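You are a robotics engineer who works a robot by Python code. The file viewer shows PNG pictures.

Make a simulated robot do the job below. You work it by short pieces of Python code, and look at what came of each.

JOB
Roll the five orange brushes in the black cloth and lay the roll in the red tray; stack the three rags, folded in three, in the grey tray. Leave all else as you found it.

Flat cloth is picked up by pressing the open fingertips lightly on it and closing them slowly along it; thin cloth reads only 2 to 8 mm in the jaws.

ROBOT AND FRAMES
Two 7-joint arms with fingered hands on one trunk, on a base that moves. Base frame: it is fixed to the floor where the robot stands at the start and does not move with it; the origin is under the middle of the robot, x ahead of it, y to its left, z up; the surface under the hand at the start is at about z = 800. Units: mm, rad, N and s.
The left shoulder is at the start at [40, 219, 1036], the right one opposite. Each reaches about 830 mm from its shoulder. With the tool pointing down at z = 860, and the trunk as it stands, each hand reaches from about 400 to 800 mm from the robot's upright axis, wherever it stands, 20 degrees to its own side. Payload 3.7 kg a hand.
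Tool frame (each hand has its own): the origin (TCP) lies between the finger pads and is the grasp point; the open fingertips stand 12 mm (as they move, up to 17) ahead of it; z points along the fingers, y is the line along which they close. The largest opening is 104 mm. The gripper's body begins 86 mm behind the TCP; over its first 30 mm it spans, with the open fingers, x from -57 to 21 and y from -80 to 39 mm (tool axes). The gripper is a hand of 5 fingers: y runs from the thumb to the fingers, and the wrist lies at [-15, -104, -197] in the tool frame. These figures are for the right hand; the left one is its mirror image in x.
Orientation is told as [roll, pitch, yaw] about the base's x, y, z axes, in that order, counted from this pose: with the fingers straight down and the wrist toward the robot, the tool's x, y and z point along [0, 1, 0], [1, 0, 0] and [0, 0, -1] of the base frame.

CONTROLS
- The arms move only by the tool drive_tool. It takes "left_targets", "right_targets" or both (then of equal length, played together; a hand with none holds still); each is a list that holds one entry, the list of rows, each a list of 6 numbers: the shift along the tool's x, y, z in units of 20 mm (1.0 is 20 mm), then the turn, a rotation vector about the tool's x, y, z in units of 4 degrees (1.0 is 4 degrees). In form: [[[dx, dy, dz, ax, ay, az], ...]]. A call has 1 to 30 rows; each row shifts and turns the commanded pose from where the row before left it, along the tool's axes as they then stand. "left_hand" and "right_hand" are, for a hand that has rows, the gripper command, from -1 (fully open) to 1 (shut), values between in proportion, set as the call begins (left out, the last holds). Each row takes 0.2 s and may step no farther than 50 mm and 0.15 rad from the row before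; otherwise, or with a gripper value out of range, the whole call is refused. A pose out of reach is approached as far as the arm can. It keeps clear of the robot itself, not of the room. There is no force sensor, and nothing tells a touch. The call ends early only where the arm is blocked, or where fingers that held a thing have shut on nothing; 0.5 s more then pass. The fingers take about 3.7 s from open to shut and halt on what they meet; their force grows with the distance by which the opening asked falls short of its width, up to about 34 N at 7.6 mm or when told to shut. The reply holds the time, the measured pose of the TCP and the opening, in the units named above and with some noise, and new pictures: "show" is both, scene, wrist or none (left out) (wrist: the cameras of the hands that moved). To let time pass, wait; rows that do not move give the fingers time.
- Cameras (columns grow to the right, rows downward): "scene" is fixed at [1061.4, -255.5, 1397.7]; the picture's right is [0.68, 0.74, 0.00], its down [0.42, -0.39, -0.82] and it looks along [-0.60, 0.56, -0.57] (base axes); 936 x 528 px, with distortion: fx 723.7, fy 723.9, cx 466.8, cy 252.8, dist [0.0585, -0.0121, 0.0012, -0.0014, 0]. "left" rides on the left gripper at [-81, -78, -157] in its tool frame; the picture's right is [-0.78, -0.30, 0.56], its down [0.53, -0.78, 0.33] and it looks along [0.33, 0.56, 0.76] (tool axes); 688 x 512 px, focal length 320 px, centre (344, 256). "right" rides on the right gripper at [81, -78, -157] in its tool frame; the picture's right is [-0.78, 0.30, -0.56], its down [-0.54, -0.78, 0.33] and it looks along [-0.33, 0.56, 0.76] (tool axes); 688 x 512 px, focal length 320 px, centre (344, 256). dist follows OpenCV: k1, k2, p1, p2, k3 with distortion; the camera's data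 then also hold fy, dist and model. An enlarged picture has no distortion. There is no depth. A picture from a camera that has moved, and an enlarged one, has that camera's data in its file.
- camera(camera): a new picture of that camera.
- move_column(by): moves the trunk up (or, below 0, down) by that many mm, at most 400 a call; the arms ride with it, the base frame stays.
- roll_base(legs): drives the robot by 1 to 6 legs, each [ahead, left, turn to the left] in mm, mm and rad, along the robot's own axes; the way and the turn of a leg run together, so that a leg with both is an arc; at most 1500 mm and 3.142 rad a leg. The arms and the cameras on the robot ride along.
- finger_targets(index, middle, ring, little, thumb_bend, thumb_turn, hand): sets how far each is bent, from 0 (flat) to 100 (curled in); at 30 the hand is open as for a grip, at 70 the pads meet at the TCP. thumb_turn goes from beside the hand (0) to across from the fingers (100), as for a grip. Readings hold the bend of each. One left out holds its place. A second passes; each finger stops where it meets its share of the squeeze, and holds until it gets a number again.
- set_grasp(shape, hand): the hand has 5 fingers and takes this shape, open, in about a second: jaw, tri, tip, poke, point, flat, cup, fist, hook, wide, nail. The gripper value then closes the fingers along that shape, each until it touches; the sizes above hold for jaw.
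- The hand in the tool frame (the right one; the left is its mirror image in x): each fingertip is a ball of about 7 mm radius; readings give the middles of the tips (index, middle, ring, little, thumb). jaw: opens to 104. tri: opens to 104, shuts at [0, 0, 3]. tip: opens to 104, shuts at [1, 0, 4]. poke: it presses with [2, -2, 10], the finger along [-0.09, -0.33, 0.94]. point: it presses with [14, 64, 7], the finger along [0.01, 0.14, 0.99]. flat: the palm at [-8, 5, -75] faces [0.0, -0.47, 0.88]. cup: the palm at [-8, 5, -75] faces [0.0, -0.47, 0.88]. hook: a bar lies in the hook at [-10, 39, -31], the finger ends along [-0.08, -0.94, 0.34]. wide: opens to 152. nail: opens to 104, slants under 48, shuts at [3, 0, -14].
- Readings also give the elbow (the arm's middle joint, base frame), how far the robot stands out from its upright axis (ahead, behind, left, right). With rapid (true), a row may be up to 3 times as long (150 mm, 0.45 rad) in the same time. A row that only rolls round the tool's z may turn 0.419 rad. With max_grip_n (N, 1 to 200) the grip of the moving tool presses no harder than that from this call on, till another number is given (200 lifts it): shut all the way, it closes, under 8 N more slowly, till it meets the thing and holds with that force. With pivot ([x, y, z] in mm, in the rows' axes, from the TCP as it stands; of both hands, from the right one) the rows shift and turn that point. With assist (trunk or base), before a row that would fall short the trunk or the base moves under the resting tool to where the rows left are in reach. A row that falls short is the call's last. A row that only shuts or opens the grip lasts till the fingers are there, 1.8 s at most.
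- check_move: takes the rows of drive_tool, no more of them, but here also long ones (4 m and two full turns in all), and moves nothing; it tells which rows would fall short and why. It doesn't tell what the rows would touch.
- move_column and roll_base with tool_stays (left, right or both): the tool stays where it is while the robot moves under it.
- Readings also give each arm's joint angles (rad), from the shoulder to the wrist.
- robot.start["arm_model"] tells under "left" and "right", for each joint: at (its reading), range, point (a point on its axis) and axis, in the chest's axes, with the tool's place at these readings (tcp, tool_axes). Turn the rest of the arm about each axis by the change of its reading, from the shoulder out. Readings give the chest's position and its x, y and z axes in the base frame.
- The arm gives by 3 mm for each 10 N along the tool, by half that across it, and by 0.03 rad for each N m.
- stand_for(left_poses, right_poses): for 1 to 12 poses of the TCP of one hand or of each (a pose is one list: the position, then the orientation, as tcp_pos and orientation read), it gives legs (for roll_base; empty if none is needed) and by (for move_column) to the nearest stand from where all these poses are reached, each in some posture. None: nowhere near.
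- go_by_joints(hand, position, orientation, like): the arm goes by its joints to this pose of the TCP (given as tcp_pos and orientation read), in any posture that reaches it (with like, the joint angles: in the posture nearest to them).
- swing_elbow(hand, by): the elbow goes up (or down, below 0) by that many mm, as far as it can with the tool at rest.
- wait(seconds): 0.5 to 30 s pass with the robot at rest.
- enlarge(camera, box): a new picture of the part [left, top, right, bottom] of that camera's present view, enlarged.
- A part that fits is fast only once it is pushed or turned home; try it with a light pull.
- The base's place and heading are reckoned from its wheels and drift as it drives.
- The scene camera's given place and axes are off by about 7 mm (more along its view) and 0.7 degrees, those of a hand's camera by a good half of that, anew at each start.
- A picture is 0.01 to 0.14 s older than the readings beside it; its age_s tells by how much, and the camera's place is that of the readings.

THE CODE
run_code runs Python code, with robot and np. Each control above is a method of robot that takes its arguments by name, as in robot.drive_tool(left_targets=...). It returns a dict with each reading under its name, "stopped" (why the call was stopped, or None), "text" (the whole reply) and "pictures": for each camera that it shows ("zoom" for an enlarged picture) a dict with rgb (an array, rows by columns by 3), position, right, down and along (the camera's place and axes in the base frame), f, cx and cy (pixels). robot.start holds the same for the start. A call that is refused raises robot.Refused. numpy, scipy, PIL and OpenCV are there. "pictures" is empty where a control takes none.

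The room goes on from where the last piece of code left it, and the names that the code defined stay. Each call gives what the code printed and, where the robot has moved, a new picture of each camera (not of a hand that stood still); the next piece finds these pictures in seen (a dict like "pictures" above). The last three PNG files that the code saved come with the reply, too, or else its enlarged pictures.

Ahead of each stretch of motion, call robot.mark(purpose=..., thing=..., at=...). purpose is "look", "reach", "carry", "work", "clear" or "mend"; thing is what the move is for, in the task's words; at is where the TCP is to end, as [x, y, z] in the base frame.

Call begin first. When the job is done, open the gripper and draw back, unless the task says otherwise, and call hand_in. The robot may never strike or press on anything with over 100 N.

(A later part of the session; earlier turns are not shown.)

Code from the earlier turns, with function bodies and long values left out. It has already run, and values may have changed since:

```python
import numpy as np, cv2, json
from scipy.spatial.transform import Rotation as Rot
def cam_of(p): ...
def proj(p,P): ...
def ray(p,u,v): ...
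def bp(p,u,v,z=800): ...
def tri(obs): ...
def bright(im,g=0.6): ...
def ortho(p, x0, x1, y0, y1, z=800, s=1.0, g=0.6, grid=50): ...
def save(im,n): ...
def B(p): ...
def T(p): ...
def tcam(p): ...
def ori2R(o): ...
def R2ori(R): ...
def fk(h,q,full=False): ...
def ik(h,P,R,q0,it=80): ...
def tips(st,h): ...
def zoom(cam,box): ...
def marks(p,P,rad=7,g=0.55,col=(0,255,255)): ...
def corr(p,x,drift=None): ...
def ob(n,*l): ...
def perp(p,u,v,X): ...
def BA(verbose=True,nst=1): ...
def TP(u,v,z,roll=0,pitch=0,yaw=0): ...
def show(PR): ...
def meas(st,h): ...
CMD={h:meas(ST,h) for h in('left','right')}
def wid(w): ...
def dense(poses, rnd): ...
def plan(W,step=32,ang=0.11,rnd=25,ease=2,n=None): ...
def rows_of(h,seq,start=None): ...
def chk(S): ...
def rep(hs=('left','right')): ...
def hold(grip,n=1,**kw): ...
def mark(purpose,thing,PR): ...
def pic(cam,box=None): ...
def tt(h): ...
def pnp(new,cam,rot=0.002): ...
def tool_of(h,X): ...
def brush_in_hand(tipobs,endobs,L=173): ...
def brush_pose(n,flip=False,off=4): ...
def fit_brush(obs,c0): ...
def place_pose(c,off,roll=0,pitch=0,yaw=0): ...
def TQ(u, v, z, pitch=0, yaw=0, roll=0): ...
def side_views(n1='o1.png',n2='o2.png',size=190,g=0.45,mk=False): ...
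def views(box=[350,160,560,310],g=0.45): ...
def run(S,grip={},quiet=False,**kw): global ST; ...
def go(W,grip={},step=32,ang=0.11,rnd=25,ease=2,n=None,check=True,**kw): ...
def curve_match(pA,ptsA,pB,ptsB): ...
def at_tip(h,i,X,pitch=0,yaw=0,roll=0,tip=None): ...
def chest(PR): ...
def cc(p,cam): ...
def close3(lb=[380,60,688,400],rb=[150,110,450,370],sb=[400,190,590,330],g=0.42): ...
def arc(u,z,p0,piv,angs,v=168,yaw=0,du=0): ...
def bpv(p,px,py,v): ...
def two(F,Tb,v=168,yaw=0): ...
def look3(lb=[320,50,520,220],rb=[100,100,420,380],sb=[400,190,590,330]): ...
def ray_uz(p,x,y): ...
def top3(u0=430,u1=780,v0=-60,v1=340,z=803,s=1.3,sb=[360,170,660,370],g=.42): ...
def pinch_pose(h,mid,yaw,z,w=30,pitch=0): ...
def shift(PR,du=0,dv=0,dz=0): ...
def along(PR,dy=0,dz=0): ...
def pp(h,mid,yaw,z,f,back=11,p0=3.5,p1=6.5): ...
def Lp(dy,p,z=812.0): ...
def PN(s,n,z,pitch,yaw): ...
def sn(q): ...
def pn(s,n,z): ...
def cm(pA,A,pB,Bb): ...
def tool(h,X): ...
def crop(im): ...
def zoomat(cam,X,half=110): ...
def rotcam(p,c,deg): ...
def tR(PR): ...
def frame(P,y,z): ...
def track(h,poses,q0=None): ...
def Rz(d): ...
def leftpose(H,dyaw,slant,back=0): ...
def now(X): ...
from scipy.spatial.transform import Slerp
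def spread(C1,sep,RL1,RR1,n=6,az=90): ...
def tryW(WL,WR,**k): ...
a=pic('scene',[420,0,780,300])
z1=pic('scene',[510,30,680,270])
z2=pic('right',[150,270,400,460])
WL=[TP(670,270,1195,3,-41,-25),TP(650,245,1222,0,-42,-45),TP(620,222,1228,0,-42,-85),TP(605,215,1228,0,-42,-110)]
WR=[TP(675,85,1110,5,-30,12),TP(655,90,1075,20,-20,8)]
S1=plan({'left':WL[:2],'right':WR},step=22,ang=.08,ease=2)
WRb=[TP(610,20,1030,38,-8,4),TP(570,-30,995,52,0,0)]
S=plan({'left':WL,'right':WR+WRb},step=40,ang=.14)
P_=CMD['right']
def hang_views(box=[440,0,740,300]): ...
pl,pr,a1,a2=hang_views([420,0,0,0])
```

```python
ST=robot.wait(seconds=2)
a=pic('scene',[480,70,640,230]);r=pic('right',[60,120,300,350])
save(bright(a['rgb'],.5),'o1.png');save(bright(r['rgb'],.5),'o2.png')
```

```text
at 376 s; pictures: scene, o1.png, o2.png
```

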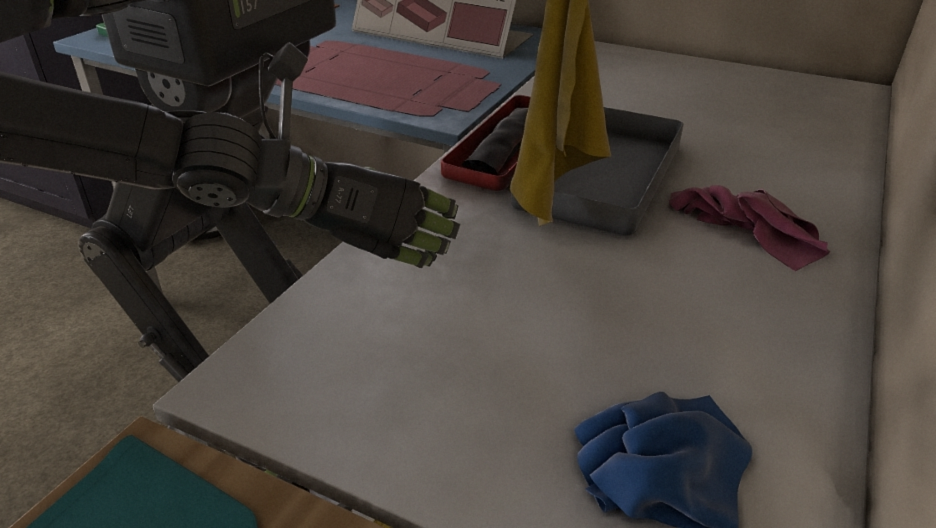

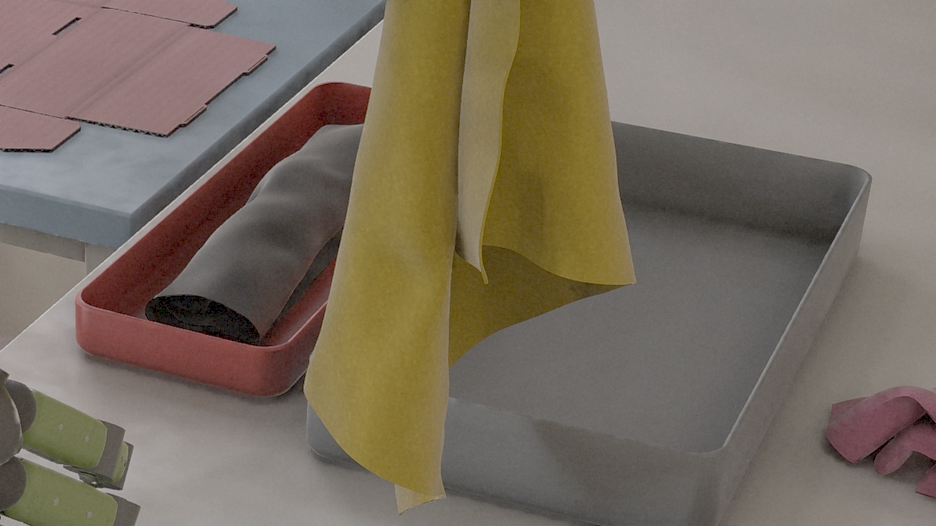

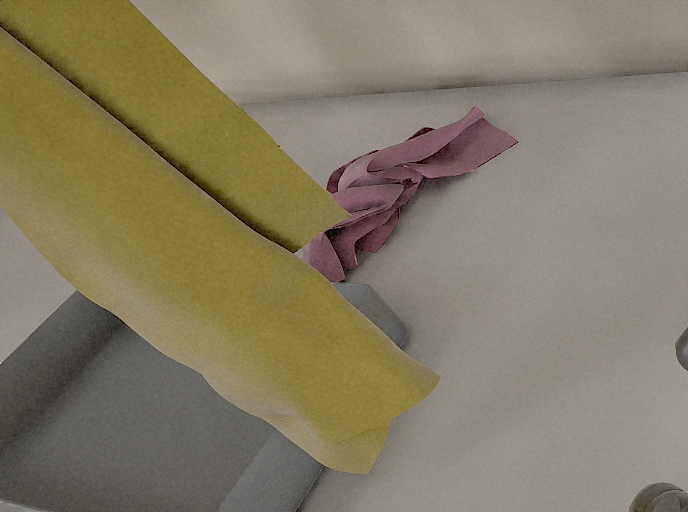

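```python
print('C',tri([(a,487,283),(r,351,216)]),'K3?',tri([(a,444,497),(r,439,379)]),'B?',tri([(a,400,514),(r,369,473)]))
print('edge');E=curve_match(r,[(351,216),(320,186),(290,155),(240,105),(190,58),(132,2)],a,[(487,283),(482,255),(486,215),(497,160),(502,110),(516,50),(519,0)])
print('bottom');F=curve_match(r,[(335,225),(315,237),(298,251)],a,[(487,283),(478,268),(468,262),(455,252)])
print('K3 lobe');G_=curve_match(r,[(400,345),(340,290),(290,250),(200,185),(100,105)],a,[(444,497),(441,460),(448,400),(449,300),(456,240),(458,150),(462,60),(470,0)])
```

```text
C (array([652.57079584, 174.86208633, 984.7796914 ]), [1.3, 1.3]) K3? (array([636.51839289, 192.51414022, 873.15219235]), [0.4, 0.4]) B? (array([593.37789511, 261.27973119, 814.81500345]), [1.0, 1.0])
edge
[651.8 174.  986.7] [0.1, 0.1]
[ 649.8  173.5 1006.7] [0.0, 0.0]
[ 650.3  176.  1023.4] [0.0, 0.0]
[ 650.3  179.1 1048.5] [0.0, 0.0]
[ 651.1  184.9 1069.2] [0.2, 0.2]
[ 650.2  186.3 1091.3] [1.3, 1.3]
bottom
[645.6 178.8 987. ] [0.0, 0.0]
[637.  183.3 988. ] [0.0, 0.0]
[631.9 194.  983.4] [0.2, 0.2]
K3 lobe
[634.4 192.8 908.3] [0.0, 0.0]
[632.2 192.4 956. ] [0.1, 0.1]
[630.9 196.7 985. ] [0.2, 0.2]
[ 626.2  202.5 1028.5] [0.2, 0.2]
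[ 624.2  207.1 1069. ] [0.2, 0.2]
at 376 s; pictures: none, as the robot has not moved
```

```python
def side_pose(h,X,az,slant,back=0):
    z=np.array([np.cos(np.radians(az))*np.cos(np.radians(slant)),np.sin(np.radians(az))*np.cos(np.radians(slant)),-np.sin(np.radians(slant))])
    ya=az-90 if h=='right' else az+90
    return frame(np.array(X)-back*z,[np.cos(np.radians(ya)),np.sin(np.radians(ya)),0],z)
X=[641,181,1014]
for az in (140,128,115):
    for sl in (20,35):
        W=[side_pose('right',X,az,sl,65),side_pose('right',X,az,sl)];S=plan({'right':W},rnd=8)
        q,e,m=track('right',S['right']);print(az,sl,q.round(2),round(e,3),round(m,2),chk(S)['text'].split('\n')[0][:120])
```

```text
140 20 [ 0.85  0.2  -0.45  1.   -1.39  1.54 -2.97] 0.279 0.03 right hand would fall short: row 8, 9, 10 (row 8: joint 7 at its end (1 is at the shoulder); short by 12.0 mm and 0.052 
140 35 [ 0.9   0.29 -0.56  1.14 -1.49  1.46 -2.97] 0.322 0.03 right hand would fall short: row 8, 9 (row 8: joint 7 at its end (1 is at the shoulder); short by 23.0 mm and 0.087 rad;
128 20 [ 0.8   0.16 -0.31  1.16 -1.57  1.45 -2.97] 0.111 0.03 right hand would fall short: row 8 (row 8: joint 7 at its end (1 is at the shoulder); short by 13.0 mm and 0.052 rad; an
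128 35 [ 0.88  0.26 -0.51  1.29 -1.62  1.36 -2.94] 0.016 0.03 every row is in reach
115 20 [ 0.98  0.6  -1.06  1.44 -1.02  0.72 -2.9 ] 0.001 0.03 every row is in reach
115 35 [ 1.45  0.67 -1.66  1.53 -0.85  0.48 -2.91] 0.001 0.03 every row is in reach
at 376 s; pictures: scene
```

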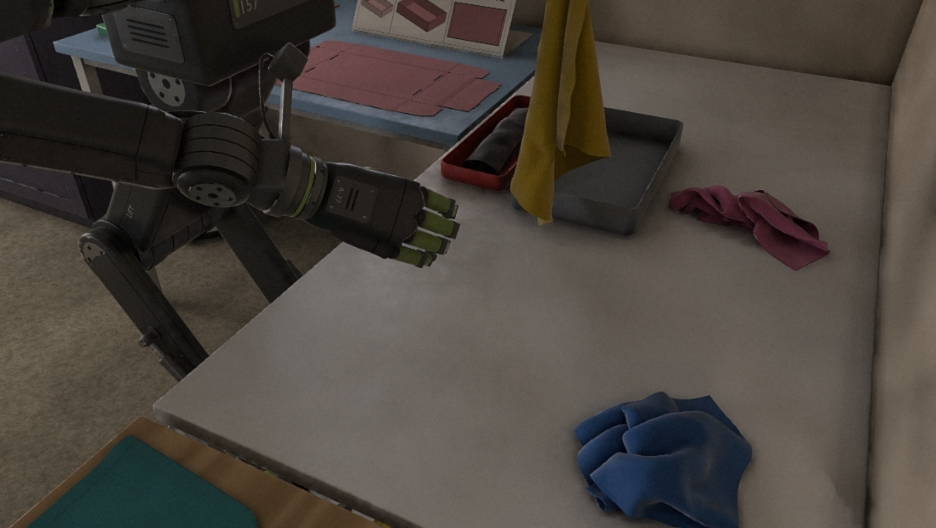

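```python
HL=T(meas(ST,'left')[0]);dy=-32
def now(X): return HL+Rz(dy)@(np.array(X,float)-HL)
X=now([641,181,1014]);print(X)
pre=side_pose('right',X,108,25,60);fin=side_pose('right',X,108,25)
mark('reach','corner of the yellow rag',fin)
go({'left':[TP(630,225,1228,0,-42,-60+dy)],'right':[pre]},{'right':28},step=20,ang=.06,ease=3)
ST=robot.wait(seconds=1)
a=pic('scene',[470,60,640,230]);r=pic('right',[180,180,400,380])
pts=np.array([now([652,174.5,986]),now([650,175,1016]),now([637,183,988])])
save(marks(a,pts,g=.5),'o1.png');save(marks(r,pts,g=.5),'o2.png');print(pts.round())
```

```text
[ 615.27526865  182.15236374 1014.        ]
left t 379.7 at [630.1, 227.0, 1228.4, 0.0, -42.3, -91.6] err [0.1 2.  0.4] w 0.0 q [2.14, 0.64, -2.17, 1.35, 0.34, 1.05, 1.54]
right t 379.7 at [631.8, 131.1, 1038.8, 64.7, -0.1, 17.9] err [-0.2  0.7 -0.6] w 29.4 q [1.25, 0.87, -1.4, 1.68, -0.9, 0.48, -2.82]
[[ 621.  171.  986.]
 [ 620.  172. 1016.]
 [ 613.  186.  988.]]
at 381 s; pictures: scene, right, left, o1.png, o2.png
```

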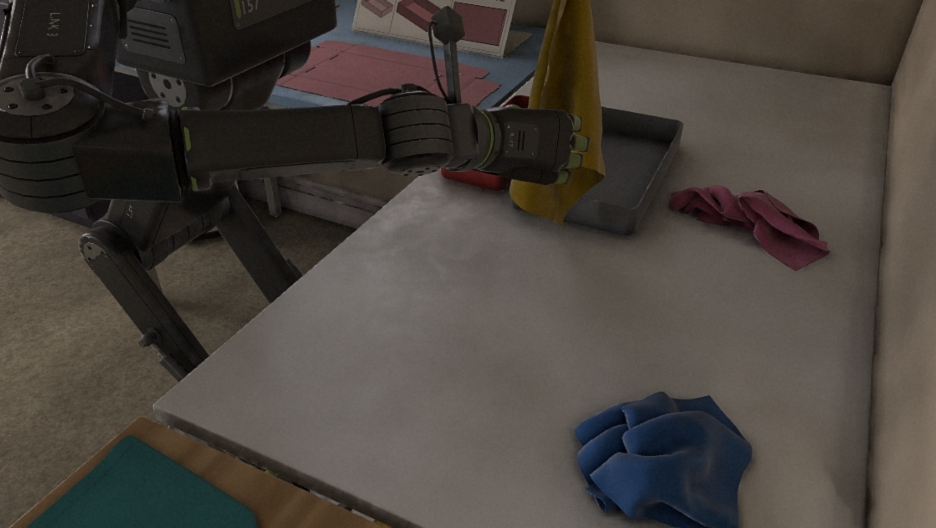

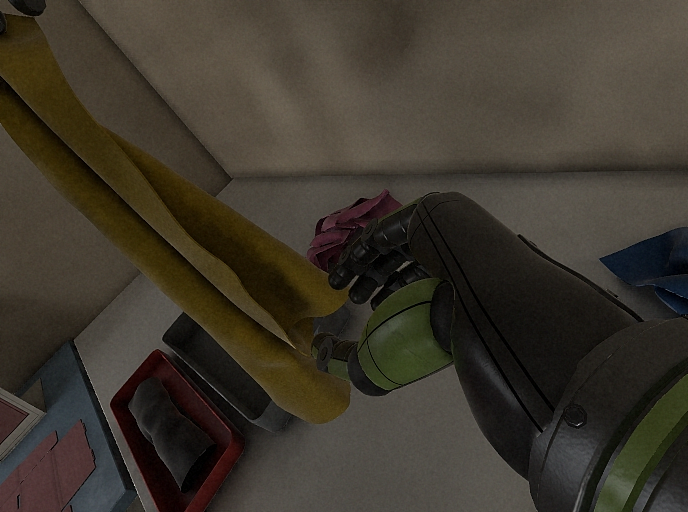

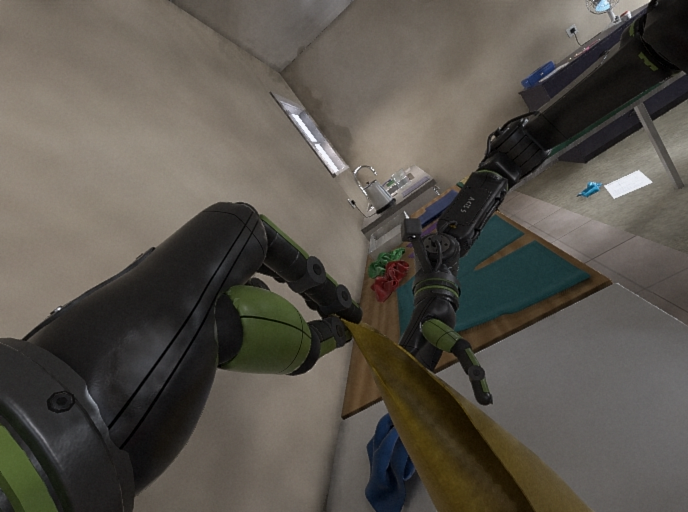

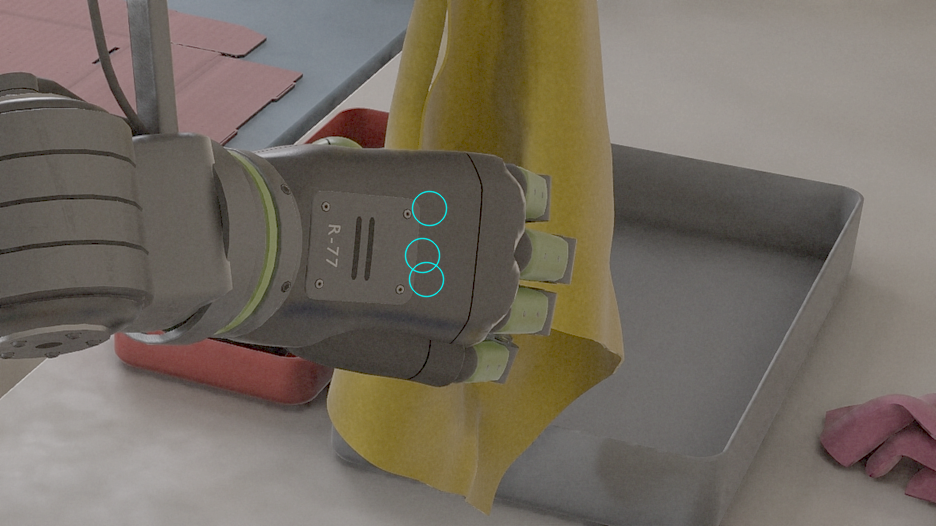

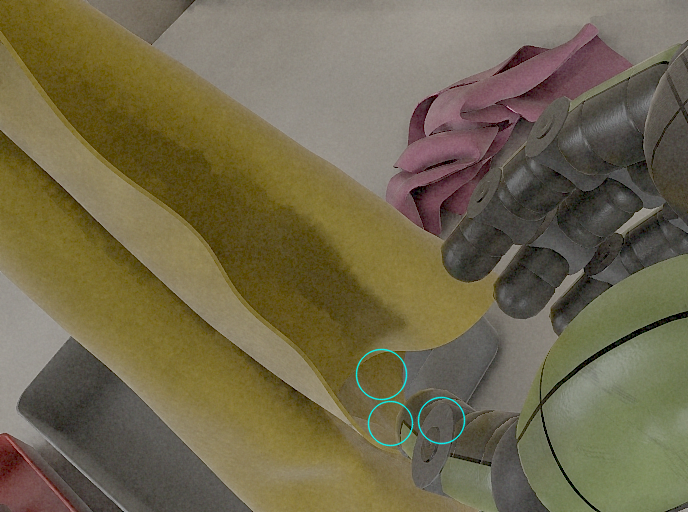

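```python
ims=[]
for i in range(3):
    r=pic('right',[180,180,400,380]);ims.append(marks(r,pts,g=.5)[200:,150:600]);
import time
a=pic('scene',[480,0,640,130]);save(bright(a['rgb'],.5),'o1.png');save(np.hstack(ims),'o2.png');rf=pic('right');save(bright(rf['rgb'],.5),'o3.png')
```

```text
at 381 s; pictures: o1.png, o2.png, o3.png
```

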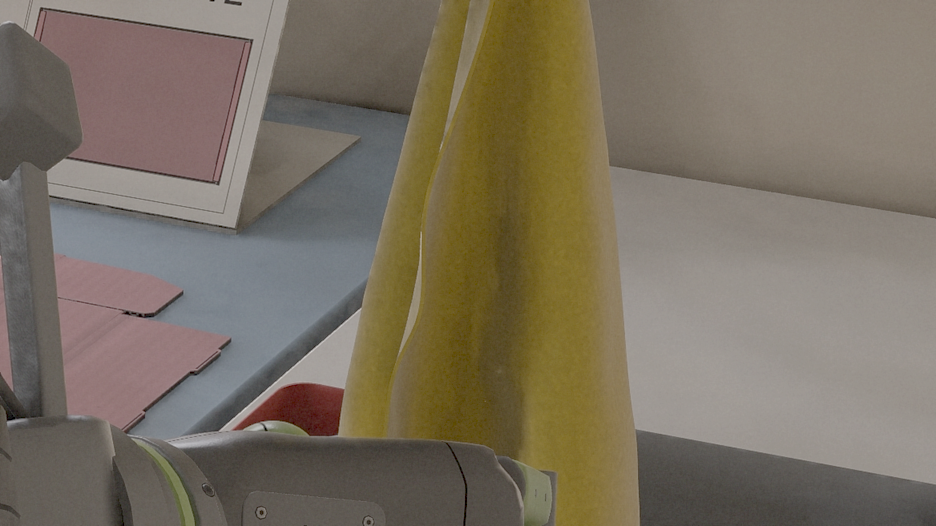

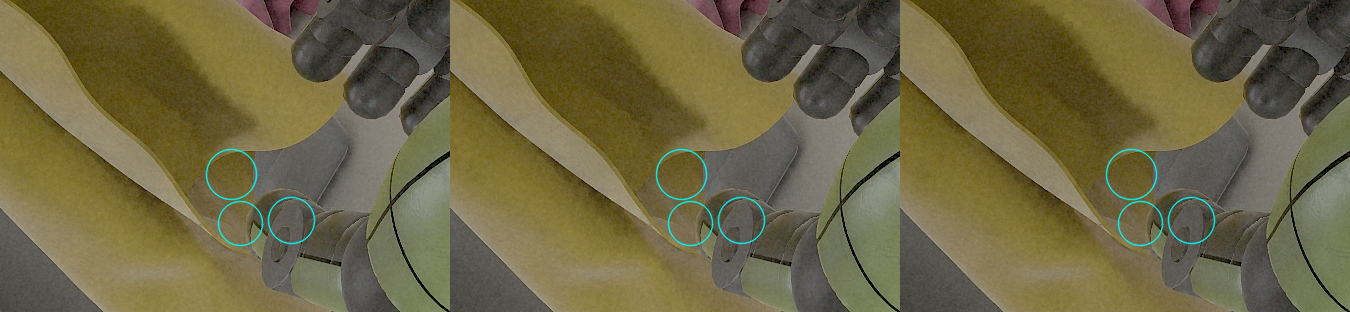

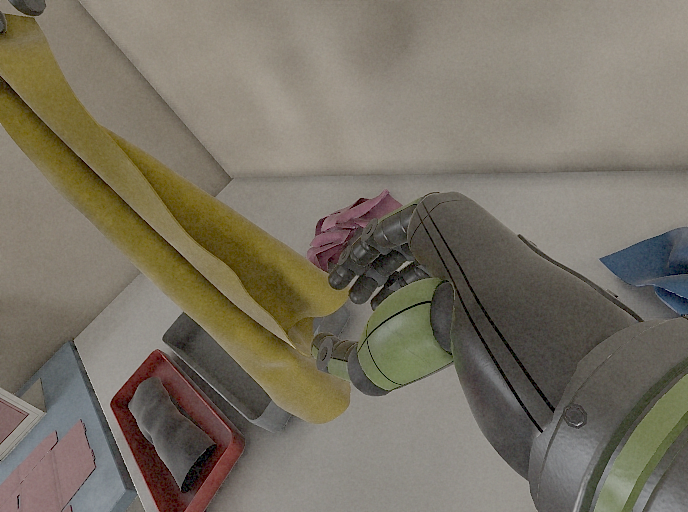

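```python
E=curve_match(r,[(5,45),(80,140),(130,182),(180,220),(230,285),(295,350)],a,[(492,0),(470,70),(445,145),(425,205),(420,300),(400,355),(388,425),(385,470)])
for q,z in (((345,415),1008),((385,447),992),((405,455),986)): print([bp(r,*q,z_).round().tolist() for z_ in (z-6,z,z+6)])
print('lobe ridge',[bp(r,*q,z).round().tolist() for q,z in (((200,310),1030),((300,395),1000))])
```

```text
[ 621.5  195.  1136.7] [0.2, 0.2]
[ 616.5  191.1 1113.4] [0.1, 0.1]
[ 616.1  186.5 1100.6] [0.2, 0.2]
[ 616.9  185.3 1085.8] [0.1, 0.1]
[ 613.   185.3 1063.9] [0.1, 0.1]
[ 610.9  182.5 1037.4] [0.1, 0.1]
[[607.0, 190.0, 1002.0], [606.0, 183.0, 1008.0], [605.0, 177.0, 1014.0]]
[[606.0, 184.0, 986.0], [606.0, 178.0, 992.0], [605.0, 173.0, 998.0]]
[[608.0, 181.0, 980.0], [607.0, 175.0, 986.0], [607.0, 170.0, 992.0]]
lobe ridge [[608.0, 245.0, 1030.0], [605.0, 215.0, 1000.0]]
at 381 s; pictures: none, as the robot has not moved
```

```python
X=[607.5,190,1014]
fin=side_pose('right',X,102,25);mid=side_pose('right',X,104,25,32)
mark('reach','corner of the yellow rag',fin)
go({'right':[mid,fin]},{'right':22},step=14,ease=1,rnd=10)
r=pic('right',[230,220,430,400]);save(bright(r['rgb'],.5),'o1.png');print(tt('right').round())
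```

```text
right t 382.7 at [607.1, 190.1, 1014.0, 65.0, 0.0, 12.3] err [-0.4  0.1  0. ] w 21.7 q [1.57, 0.76, -1.95, 1.84, -1.17, -0.02, -2.35]
[[ 623.  199. 1018.]
 [ 624.  193. 1003.]
 [ 628.  183.  989.]
 [ 634.  167.  981.]
 [ 588.  189. 1013.]]
at 383 s; pictures: scene, right, o1.png
```

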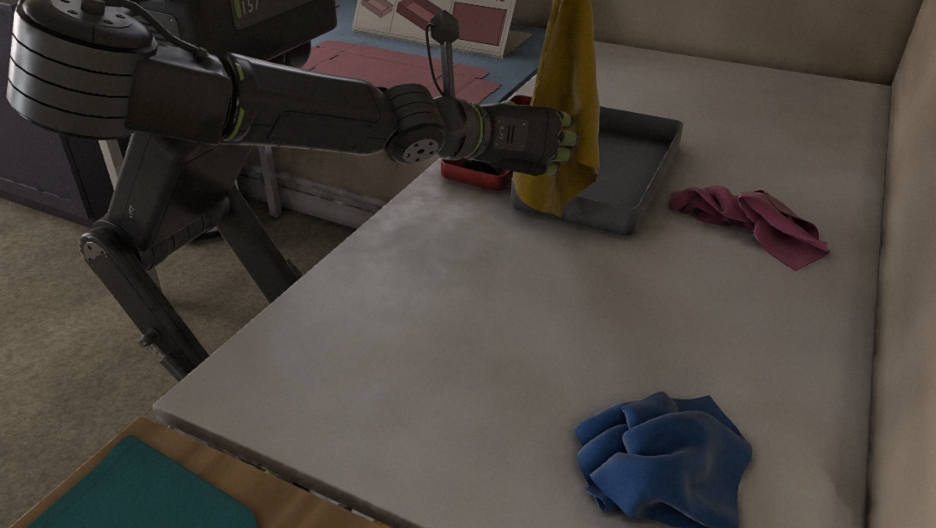

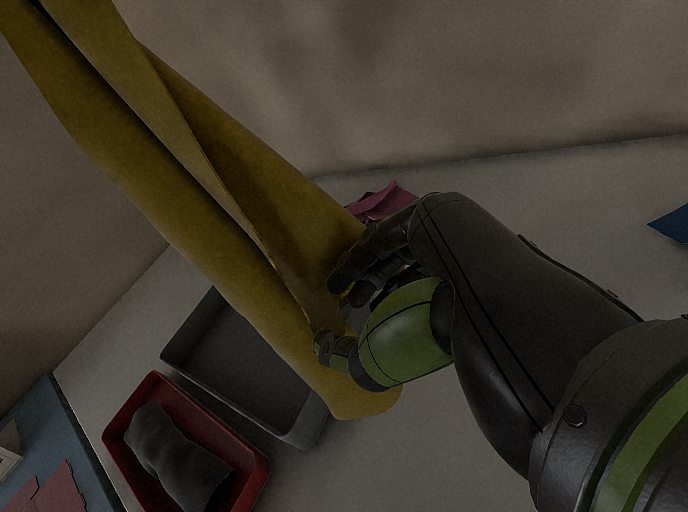

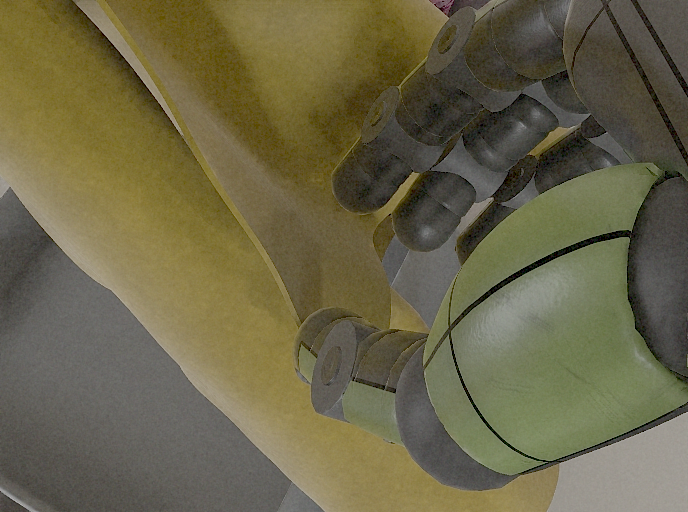

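```python
back=side_pose('right',[600,190,1014],92,25,45)
mark('mend','corner of the yellow rag',back)
go({'right':[back]},{'right':30},step=14,ease=1)
ST=robot.wait(seconds=1.5)
r2=pic('right',[200,200,420,400]);a2=pic('scene',[480,0,640,130]);save(bright(r2['rgb'],.5),'o1.png');save(bright(a2['rgb'],.5),'o2.png');print(tt('right').round())
```

```text
right t 385.2 at [601.2, 149.4, 1033.1, 65.0, 0.0, 1.8] err [-0.3  0.2  0.1] w 29.8 q [1.95, 0.76, -2.4, 2.04, -0.81, -0.35, -2.48]
[[ 623.  157. 1037.]
 [ 623.  150. 1022.]
 [ 624.  139. 1008.]
 [ 626.  122. 1001.]
 [ 580.  152. 1032.]]
at 387 s; pictures: scene, right, o1.png, o2.png
```

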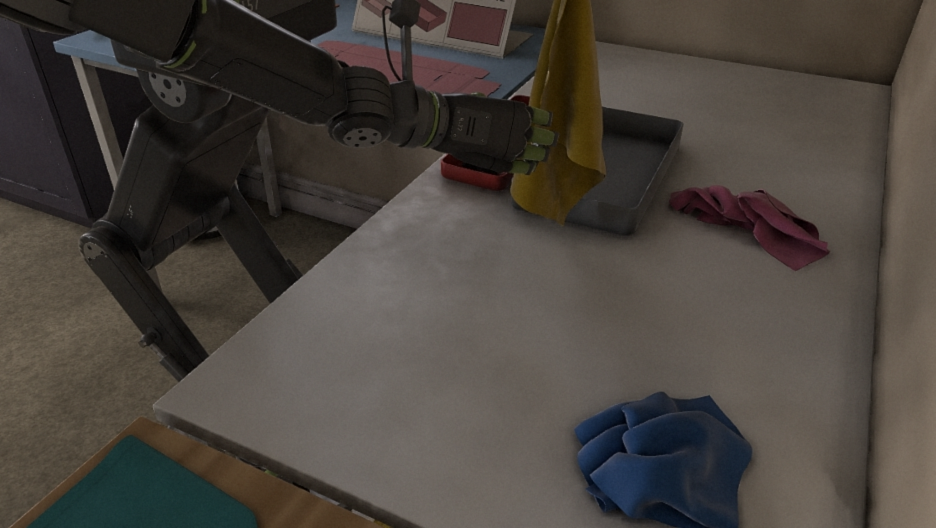

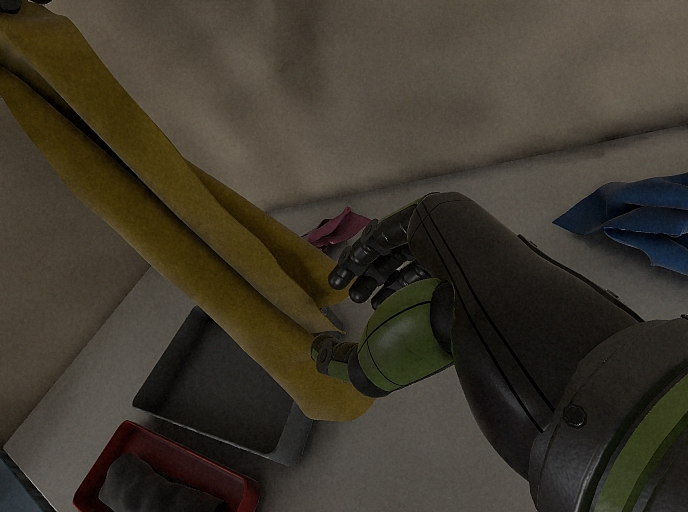

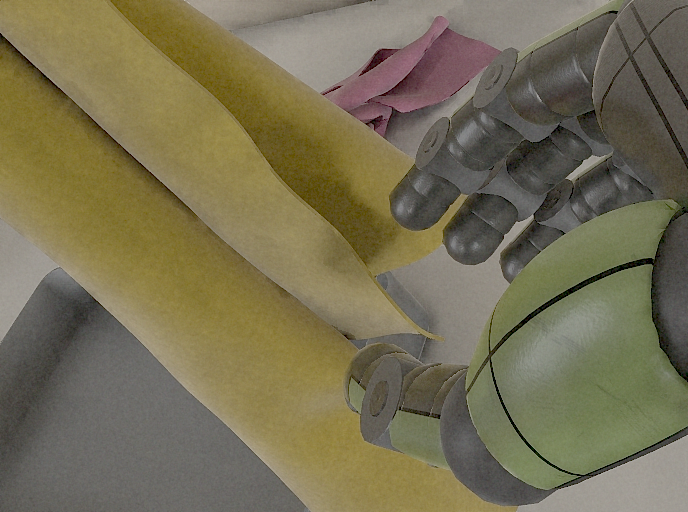

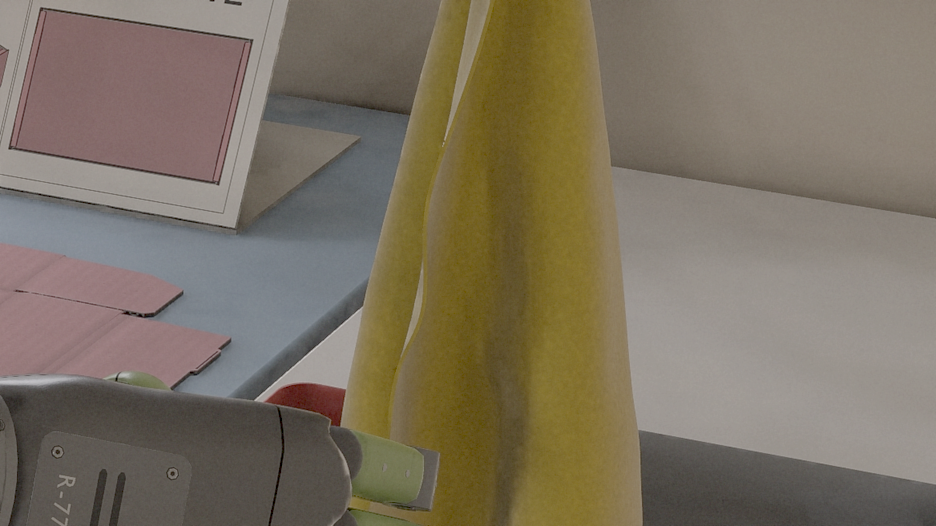

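```python
E=curve_match(r2,[(110,2),(170,60),(235,118),(275,175),(340,235),(375,280)],a2,[(492,0),(470,70),(445,145),(427,205),(422,300),(402,355),(390,425),(388,470)])
print(tri([(r2,443,337),(rf,309,358)]))
E=curve_match(r2,[(340,235),(375,280),(410,320),(443,337)],rf,[(230,270),(250,297),(275,325),(295,348),(308,358),(318,364)])
print('bottom edge',[bp(r2,x,y,z).round().tolist() for x,y,z in((443,337,986),(410,334,987),(380,337,987),(352,338,984))])
print('inner limit',[bp(r2,x,y,z).round().tolist() for x,y,z in((270,280,1008),(270,280,1014),(190,208,1040))])
print('far lobe bottom',curve_match(r2,[(375,275),(410,265),(440,245)],rf,[(291,322),(305,318),(325,315),(340,306),(347,292)]))
```

```text
[ 618.4  186.9 1114.9] [0.1, 0.1]
[ 617.6  184.5 1098. ] [0.2, 0.2]
[ 618.1  182.6 1077.6] [0.1, 0.1]
[ 614.1  181.  1060.7] [0.1, 0.1]
[ 613.5  177.7 1035.6] [0.0, 0.0]
[ 611.5  176.5 1023.6] [4.3, 4.3]
(array([ 603.1840471 ,  159.71148993, 1005.38929219]), [1.2, 1.2])
[ 607.2  167.6 1045.6] [0.2, 0.2]
[ 605.   166.9 1028.8] [0.2, 0.2]
[ 603.5  165.9 1011.1] [0.1, 0.1]
[ 603.5  160.1 1003. ] [0.1, 0.1]
bottom edge [[611.0, 173.0, 986.0], [611.0, 184.0, 987.0], [609.0, 194.0, 987.0], [609.0, 207.0, 984.0]]
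inner limit [[614.0, 227.0, 1008.0], [611.0, 220.0, 1014.0], [619.0, 237.0, 1040.0]]
[634.6 213.1 979.3] [0.1, 0.1]
[645.4 209.4 968.5] [0.0, 0.0]
[663.7 212.5 953.7] [0.5, 0.5]
far lobe bottom [[634.59441271 213.11137349 979.33873651]
 [645.40512592 209.40327891 968.45103984]
 [663.73888312 212.53916781 953.66675174]]
at 387 s; pictures: none, as the robot has not moved
```

```python
X=[609,187,1016]
fin=side_pose('right',X,90,25);mid=side_pose('right',X,90,25,14)
mark('mend','corner of the yellow rag',fin)
go({'right':[side_pose('right',X,90,25,32),mid]},{'right':35},step=12,ease=1,rnd=6)
r=pic('right',[230,220,430,400]);a=pic('scene',[480,60,640,190]);save(bright(r['rgb'],.5),'o1.png');save(bright(a['rgb'],.5),'o2.png');print(tt('right').round())
```

```text
right t 388.6 at [608.2, 174.7, 1022.4, 64.7, -0.1, -0.0] err [-0.8  0.4  0.5] w 35.0 q [1.95, 0.62, -2.44, 2.02, -0.7, -0.48, -2.5]
[[ 633.  180. 1026.]
 [ 633.  173. 1011.]
 [ 632.  164.  997.]
 [ 635.  147.  989.]
 [ 583.  177. 1020.]]
at 389 s; pictures: scene, right, o1.png, o2.png
```

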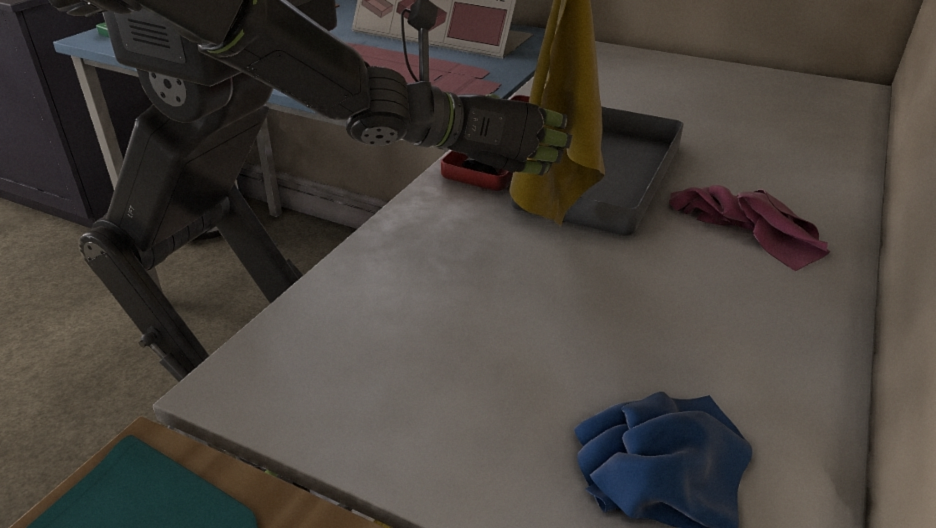

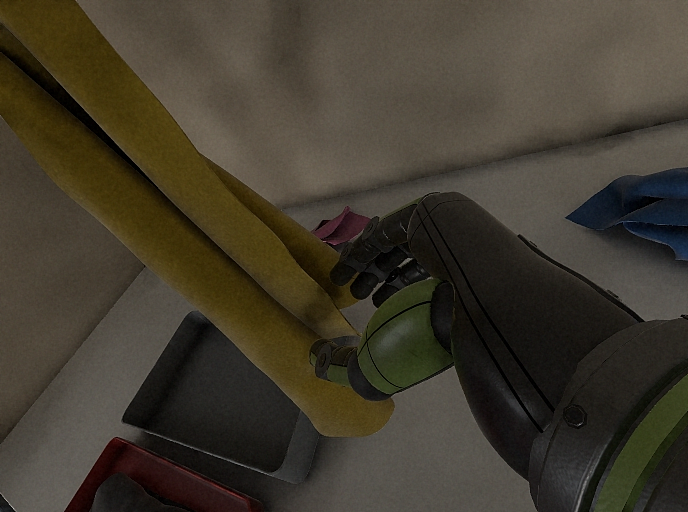

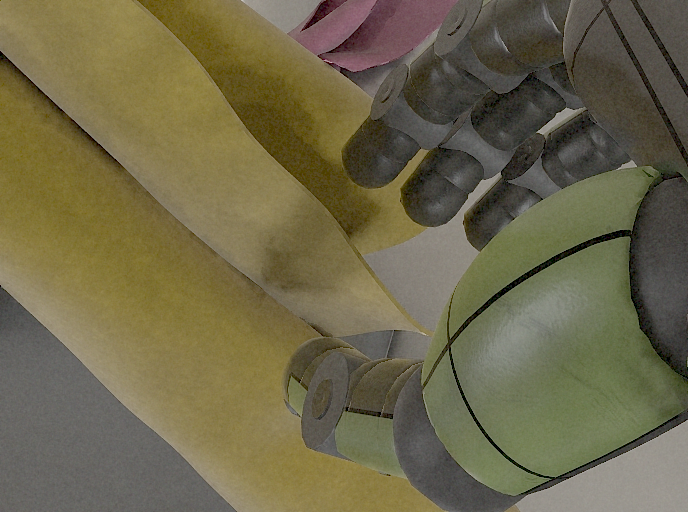

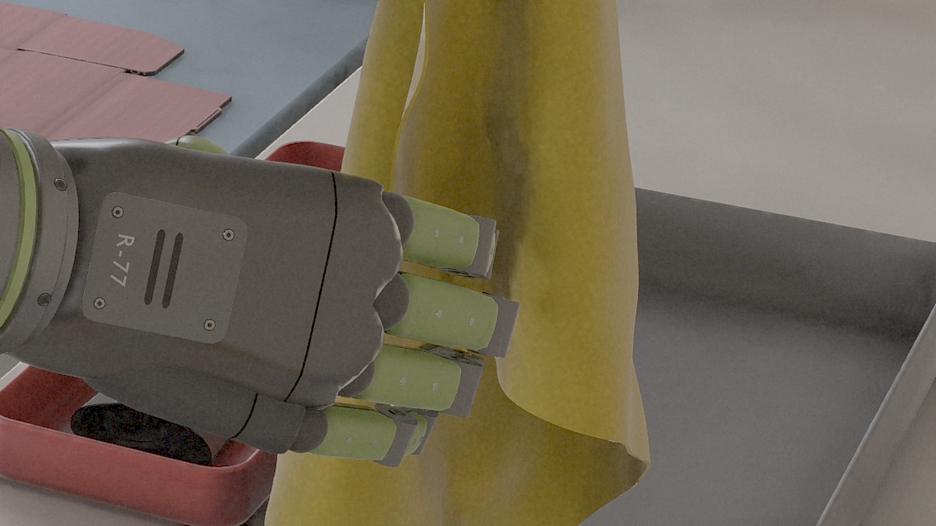

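```python
fin=side_pose('right',[610,188,1016],90,25)
go({'right':[fin]},n=2,ease=0)
r=pic('right',[230,220,430,400])
run({'right':[fin]*6},{'right':0},max_grip_n=20)
r2=pic('right',[230,220,430,400]);save(np.hstack([bright(r['rgb'],.5),bright(r2['rgb'],.5)]),'o1.png')
```

```text
right t 390.0 at [609.5, 189.1, 1015.9, 64.7, 0.0, 0.1] err [-0.5  1.1 -0.1] w 35.0 q [1.93, 0.56, -2.44, 2.0, -0.67, -0.51, -2.5]
right t 392.6 at [609.7, 188.7, 1015.8, 64.7, 0.0, -0.0] err [-0.3  0.7 -0.2] w 0.0 q [1.93, 0.56, -2.44, 2.0, -0.67, -0.51, -2.5]
at 393 s; pictures: scene, right, o1.png
```

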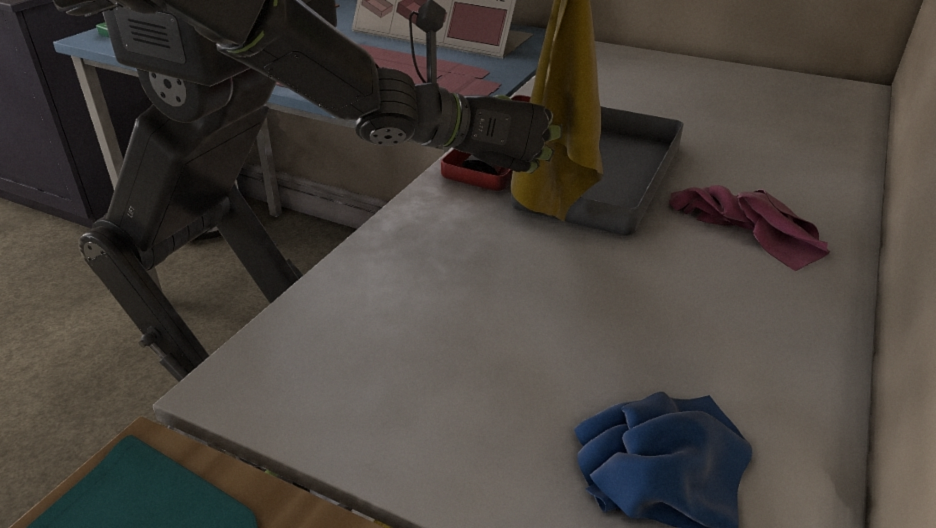

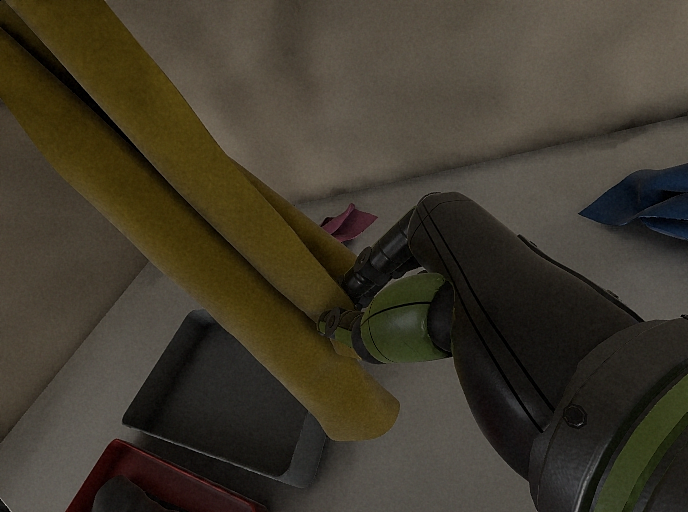

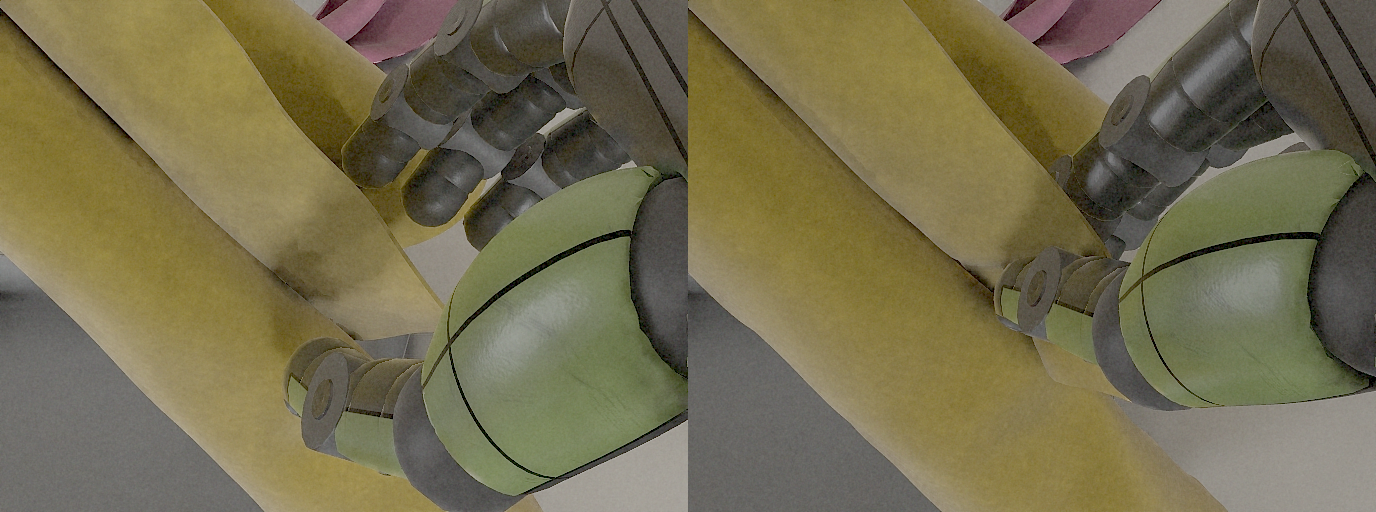

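```python
for C1,lp,ly,rp in (([650,190,1175],-25,-95,-35),([650,190,1175],-35,-80,-40),([680,190,1175],-40,-60,-40),([690,190,1175],-40,-12,-40)):
    WL,WR=spread(C1,212,TP(0,0,0,0,lp,ly)[1],TQ(0,0,0,rp,14)[1])
    S,t=tryW(WL,WR,step=25,ang=.1,ease=3);print(C1,t,np.round(track('right',S['right'])[0],2),np.round(track('left',S['left'])[0],2))
```

```text
[650, 190, 1175] right hand would fall short: row 6, 7, 8, 9, 10, 11, 12, 13, 14, 15, 16 (row 6: joint 3, 7 at its end (1 is at the shoulder); short by 7.0 mm and 0.052 rad; another postu [ 2.29  0.65 -2.08  2.17 -2.47  1.08 -1.52] [ 2.15  0.58 -2.32  1.13  0.13  1.29  1.57]
[650, 190, 1175] right hand would fall short: row 6, 7, 8, 9, 10, 11, 12, 13, 14, 15, 16, 17 (row 6: joint 3, 7 at its end (1 is at the shoulder); short by 4.0 mm and 0.035 rad; another p [ 2.19  0.68 -2.01  2.22 -2.63  1.18 -1.51] [ 2.19  0.77 -2.32  1.44  0.23  0.92  1.56]
[680, 190, 1175] right hand would fall short: row 7, 8, 9, 10, 11, 12, 13, 14, 15, 16, 17 (row 7: joint 3, 7 at its end (1 is at the shoulder); short by 14.0 mm and 0.105 rad; another pos [ 2.15  0.66 -2.01  2.11 -2.64  1.11 -1.55] [ 2.22  0.88 -2.3   1.66  0.33  0.44  1.53]
[690, 190, 1175] right hand would fall short: row 7, 8, 9, 10, 11, 12, 13, 14, 15, 16, 17 (row 7: joint 3, 7 at its end (1 is at the shoulder); short by 14.0 mm and 0.105 rad; another pos [ 2.16  0.64 -2.03  2.07 -2.64  1.07 -1.54] [ 2.3   0.74 -2.23  2.11  0.41 -0.88  1.84]
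at 394 s; pictures: scene
```

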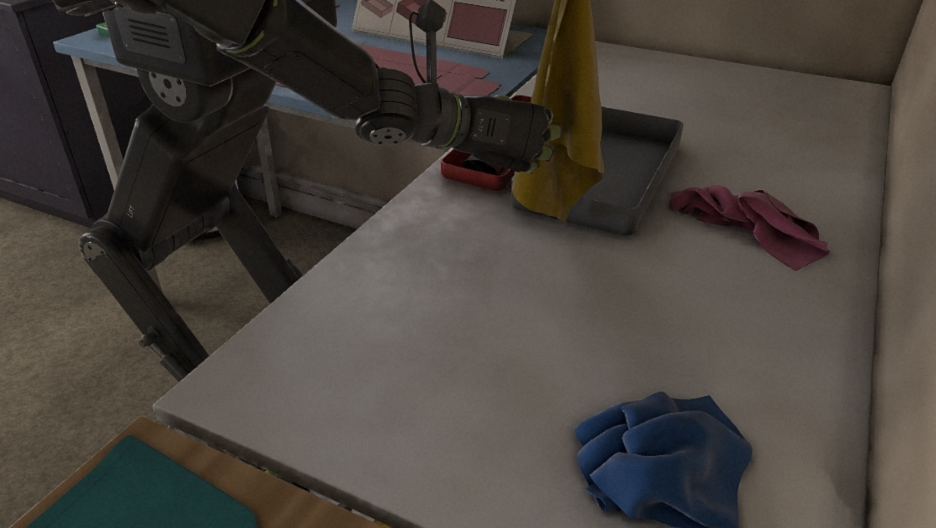

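```python
def via(W,h,Rm,R1,k=3):
    n=len(W);sl=Slerp([0,k/n,1],Rot.from_matrix([CMD[h][1],Rm,R1]))
    return [(W[i][0],sl((i+1)/n).as_matrix()) for i in range(n)]
res=[]
for C1 in ([650,190,1175],):
  for m in ((30,0,0),(35,10,-10),(25,-10,-10),(40,-25,-15),(20,10,10),(45,-35,0),(30,-30,-20)):
    R1=TQ(0,0,0,-35,14)[1]
    WL,WR=spread(C1,212,TP(0,0,0,0,-25,-95)[1],R1);WR=via(WR,'right',TP(0,0,0,*m)[1],R1)
    S,t=tryW(WL,WR,step=25,ang=.1,ease=3);print(m,len(S['left']),t[:140],np.round(track('right',S['right'])[0],2))
```

```text
(30, 0, 0) 18 right hand would fall short: row 6, 7, 8, 9, 10, 11, 12, 13, 14, 15, 16, 17 (row 6: joint 3, 7 at its end (1 is at the shoulder); short by 1 [ 2.53  0.49 -2.37  2.17 -2.49  0.91 -1.26]
(35, 10, -10) 20 right hand would fall short: row 5, 6, 7, 8, 9, 10, 11, 12, 13, 14, 15, 16, 17, 18, 19 (row 5: joint 3, 7 at its end (1 is at the shoulder); [ 2.53  0.49 -2.37  2.17 -2.49  0.91 -1.27]
(25, -10, -10) 18 right hand would fall short: row 6, 7, 8, 9, 10, 11, 12, 13, 14, 15, 16, 17 (row 6: joint 3, 7 at its end (1 is at the shoulder); short by 1 [ 2.94 -0.37 -2.54  2.41  0.7  -0.69 -2.97]
(40, -25, -15) 18 right hand would fall short: row 7, 8, 9, 10, 11, 12, 13, 14, 15, 16, 17, 18 (row 7: joint 3, 7 at its end (1 is at the shoulder); short by  [ 2.94 -0.37 -2.54  2.41  0.7  -0.69 -2.97]
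(20, 10, 10) 21 right hand would fall short: row 6, 7, 8, 9, 10, 11, 12, 13, 14, 15, 16, 17, 18, 19, 20 (row 6: joint 3, 7 at its end (1 is at the shoulder) [ 2.6   0.42 -2.45  2.17 -2.51  0.85 -1.16]
(45, -35, 0) 19 right hand would fall short: row 8, 9, 10, 11, 12, 13, 14, 15, 16, 17, 18 (row 8: joint 3, 7 at its end (1 is at the shoulder); short by 7.0 [ 2.26  0.66 -2.04  2.17 -2.48  1.1  -1.55]
(30, -30, -20) 19 right hand would fall short: row 7, 8, 9, 10, 11, 12, 13, 14, 15, 16, 17, 18, 19 (row 7: joint 3, 7 at its end (1 is at the shoulder); short [ 2.94 -0.37 -2.54  2.41  0.7  -0.69 -2.97]
at 394 s; pictures: scene
```

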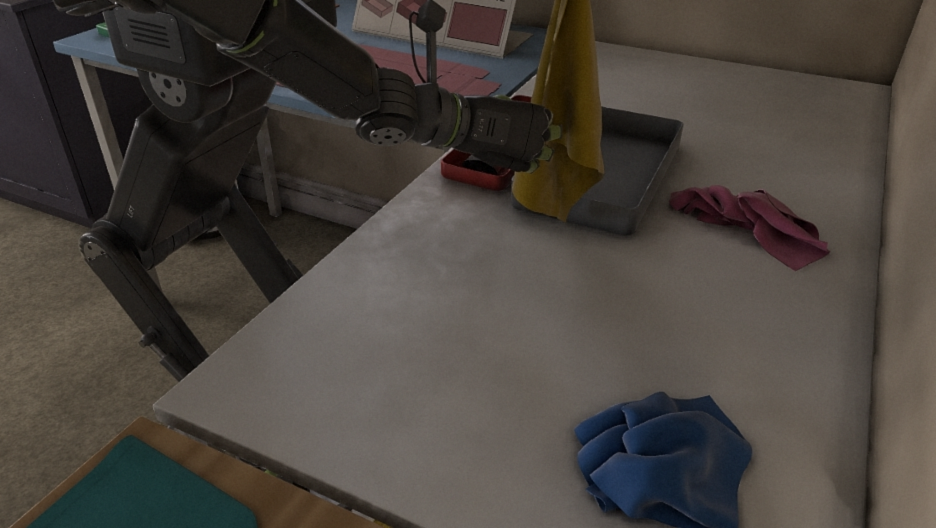

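```python
for C1 in ([650,190,1175],):
  for m,k in (((50,0,25),2),((45,-15,30),3),((55,-20,20),2),((35,-20,35),3),((65,-25,10),2),((30,0,35),3)):
    R1=TQ(0,0,0,-35,14)[1]
    WL,WR=spread(C1,212,TP(0,0,0,0,-25,-95)[1],R1);WR=via(WR,'right',TP(0,0,0,*m)[1],R1,k)
    S,t=tryW(WL,WR,step=25,ang=.1,ease=3);print(m,len(S['left']),t[:150],np.round(track('right',S['right'])[0],2))
print(T(ST['right_elbow']))
```

```text
(50, 0, 25) 21 every row is in reach [ 2.23  0.67 -2.01  2.17 -2.48  1.12 -1.57]
(45, -15, 30) 21 every row is in reach [ 1.96  0.73 -1.69  2.17 -2.51  1.26 -1.78]
(55, -20, 20) 20 every row is in reach [ 1.84  0.74 -1.57  2.17 -2.52  1.31 -1.85]
(35, -20, 35) 21 every row is in reach [ 1.96  0.73 -1.7   2.17 -2.51  1.26 -1.77]
(65, -25, 10) 20 right hand would fall short: row 11, 12, 13, 14, 15, 16, 17, 18, 19 (row 11: joint 3, 7 at its end (1 is at the shoulder); short by 8.0 mm and 0.087 r [ 2.24  0.67 -2.02  2.17 -2.48  1.11 -1.57]
(30, 0, 35) 22 every row is in reach [ 2.41  0.59 -2.21  2.17 -2.48  1.01 -1.41]
[ 419.34475683 -201.58118692 1281.1       ]
at 394 s; pictures: scene
```

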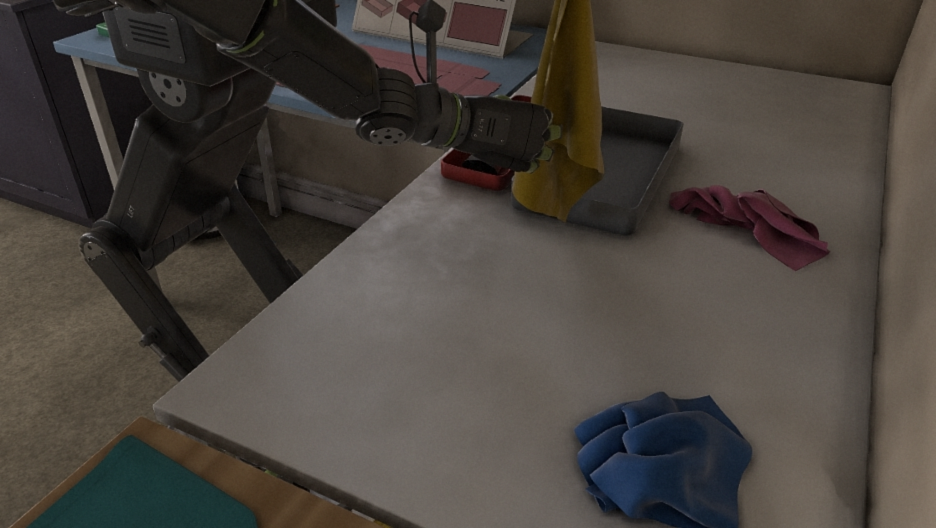

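```python
R1=TQ(0,0,0,-35,14)[1]
WL,WR=spread([650,180,1180],212,TP(0,0,0,0,-25,-95)[1],R1);WR=via(WR,'right',TP(0,0,0,45,-15,30)[1],R1,3)
mark('work','spread the yellow rag',WR[-1])
go({'left':WL,'right':WR},step=22,ang=.09,ease=3)
ST=robot.wait(seconds=1)
pl,pr,a1,a2=hang_views([430,0,0,0])
```

```text
left t 398.6 at [649.5, 286.7, 1180.3, 0.1, -25.6, -94.7] err [-0.5  0.7  0.3] w 0.0 q [2.09, 0.61, -2.16, 1.15, 0.01, 1.25, 1.67]
right t 398.6 at [648.9, 76.2, 1180.1, -9.6, -34.0, 17.0] err [-1.1  2.2  0.1] w 0.0 q [1.93, 0.77, -1.65, 2.18, -2.5, 1.26, -1.82]
at 401 s; pictures: scene, right, left, o1.png, o2.png
```

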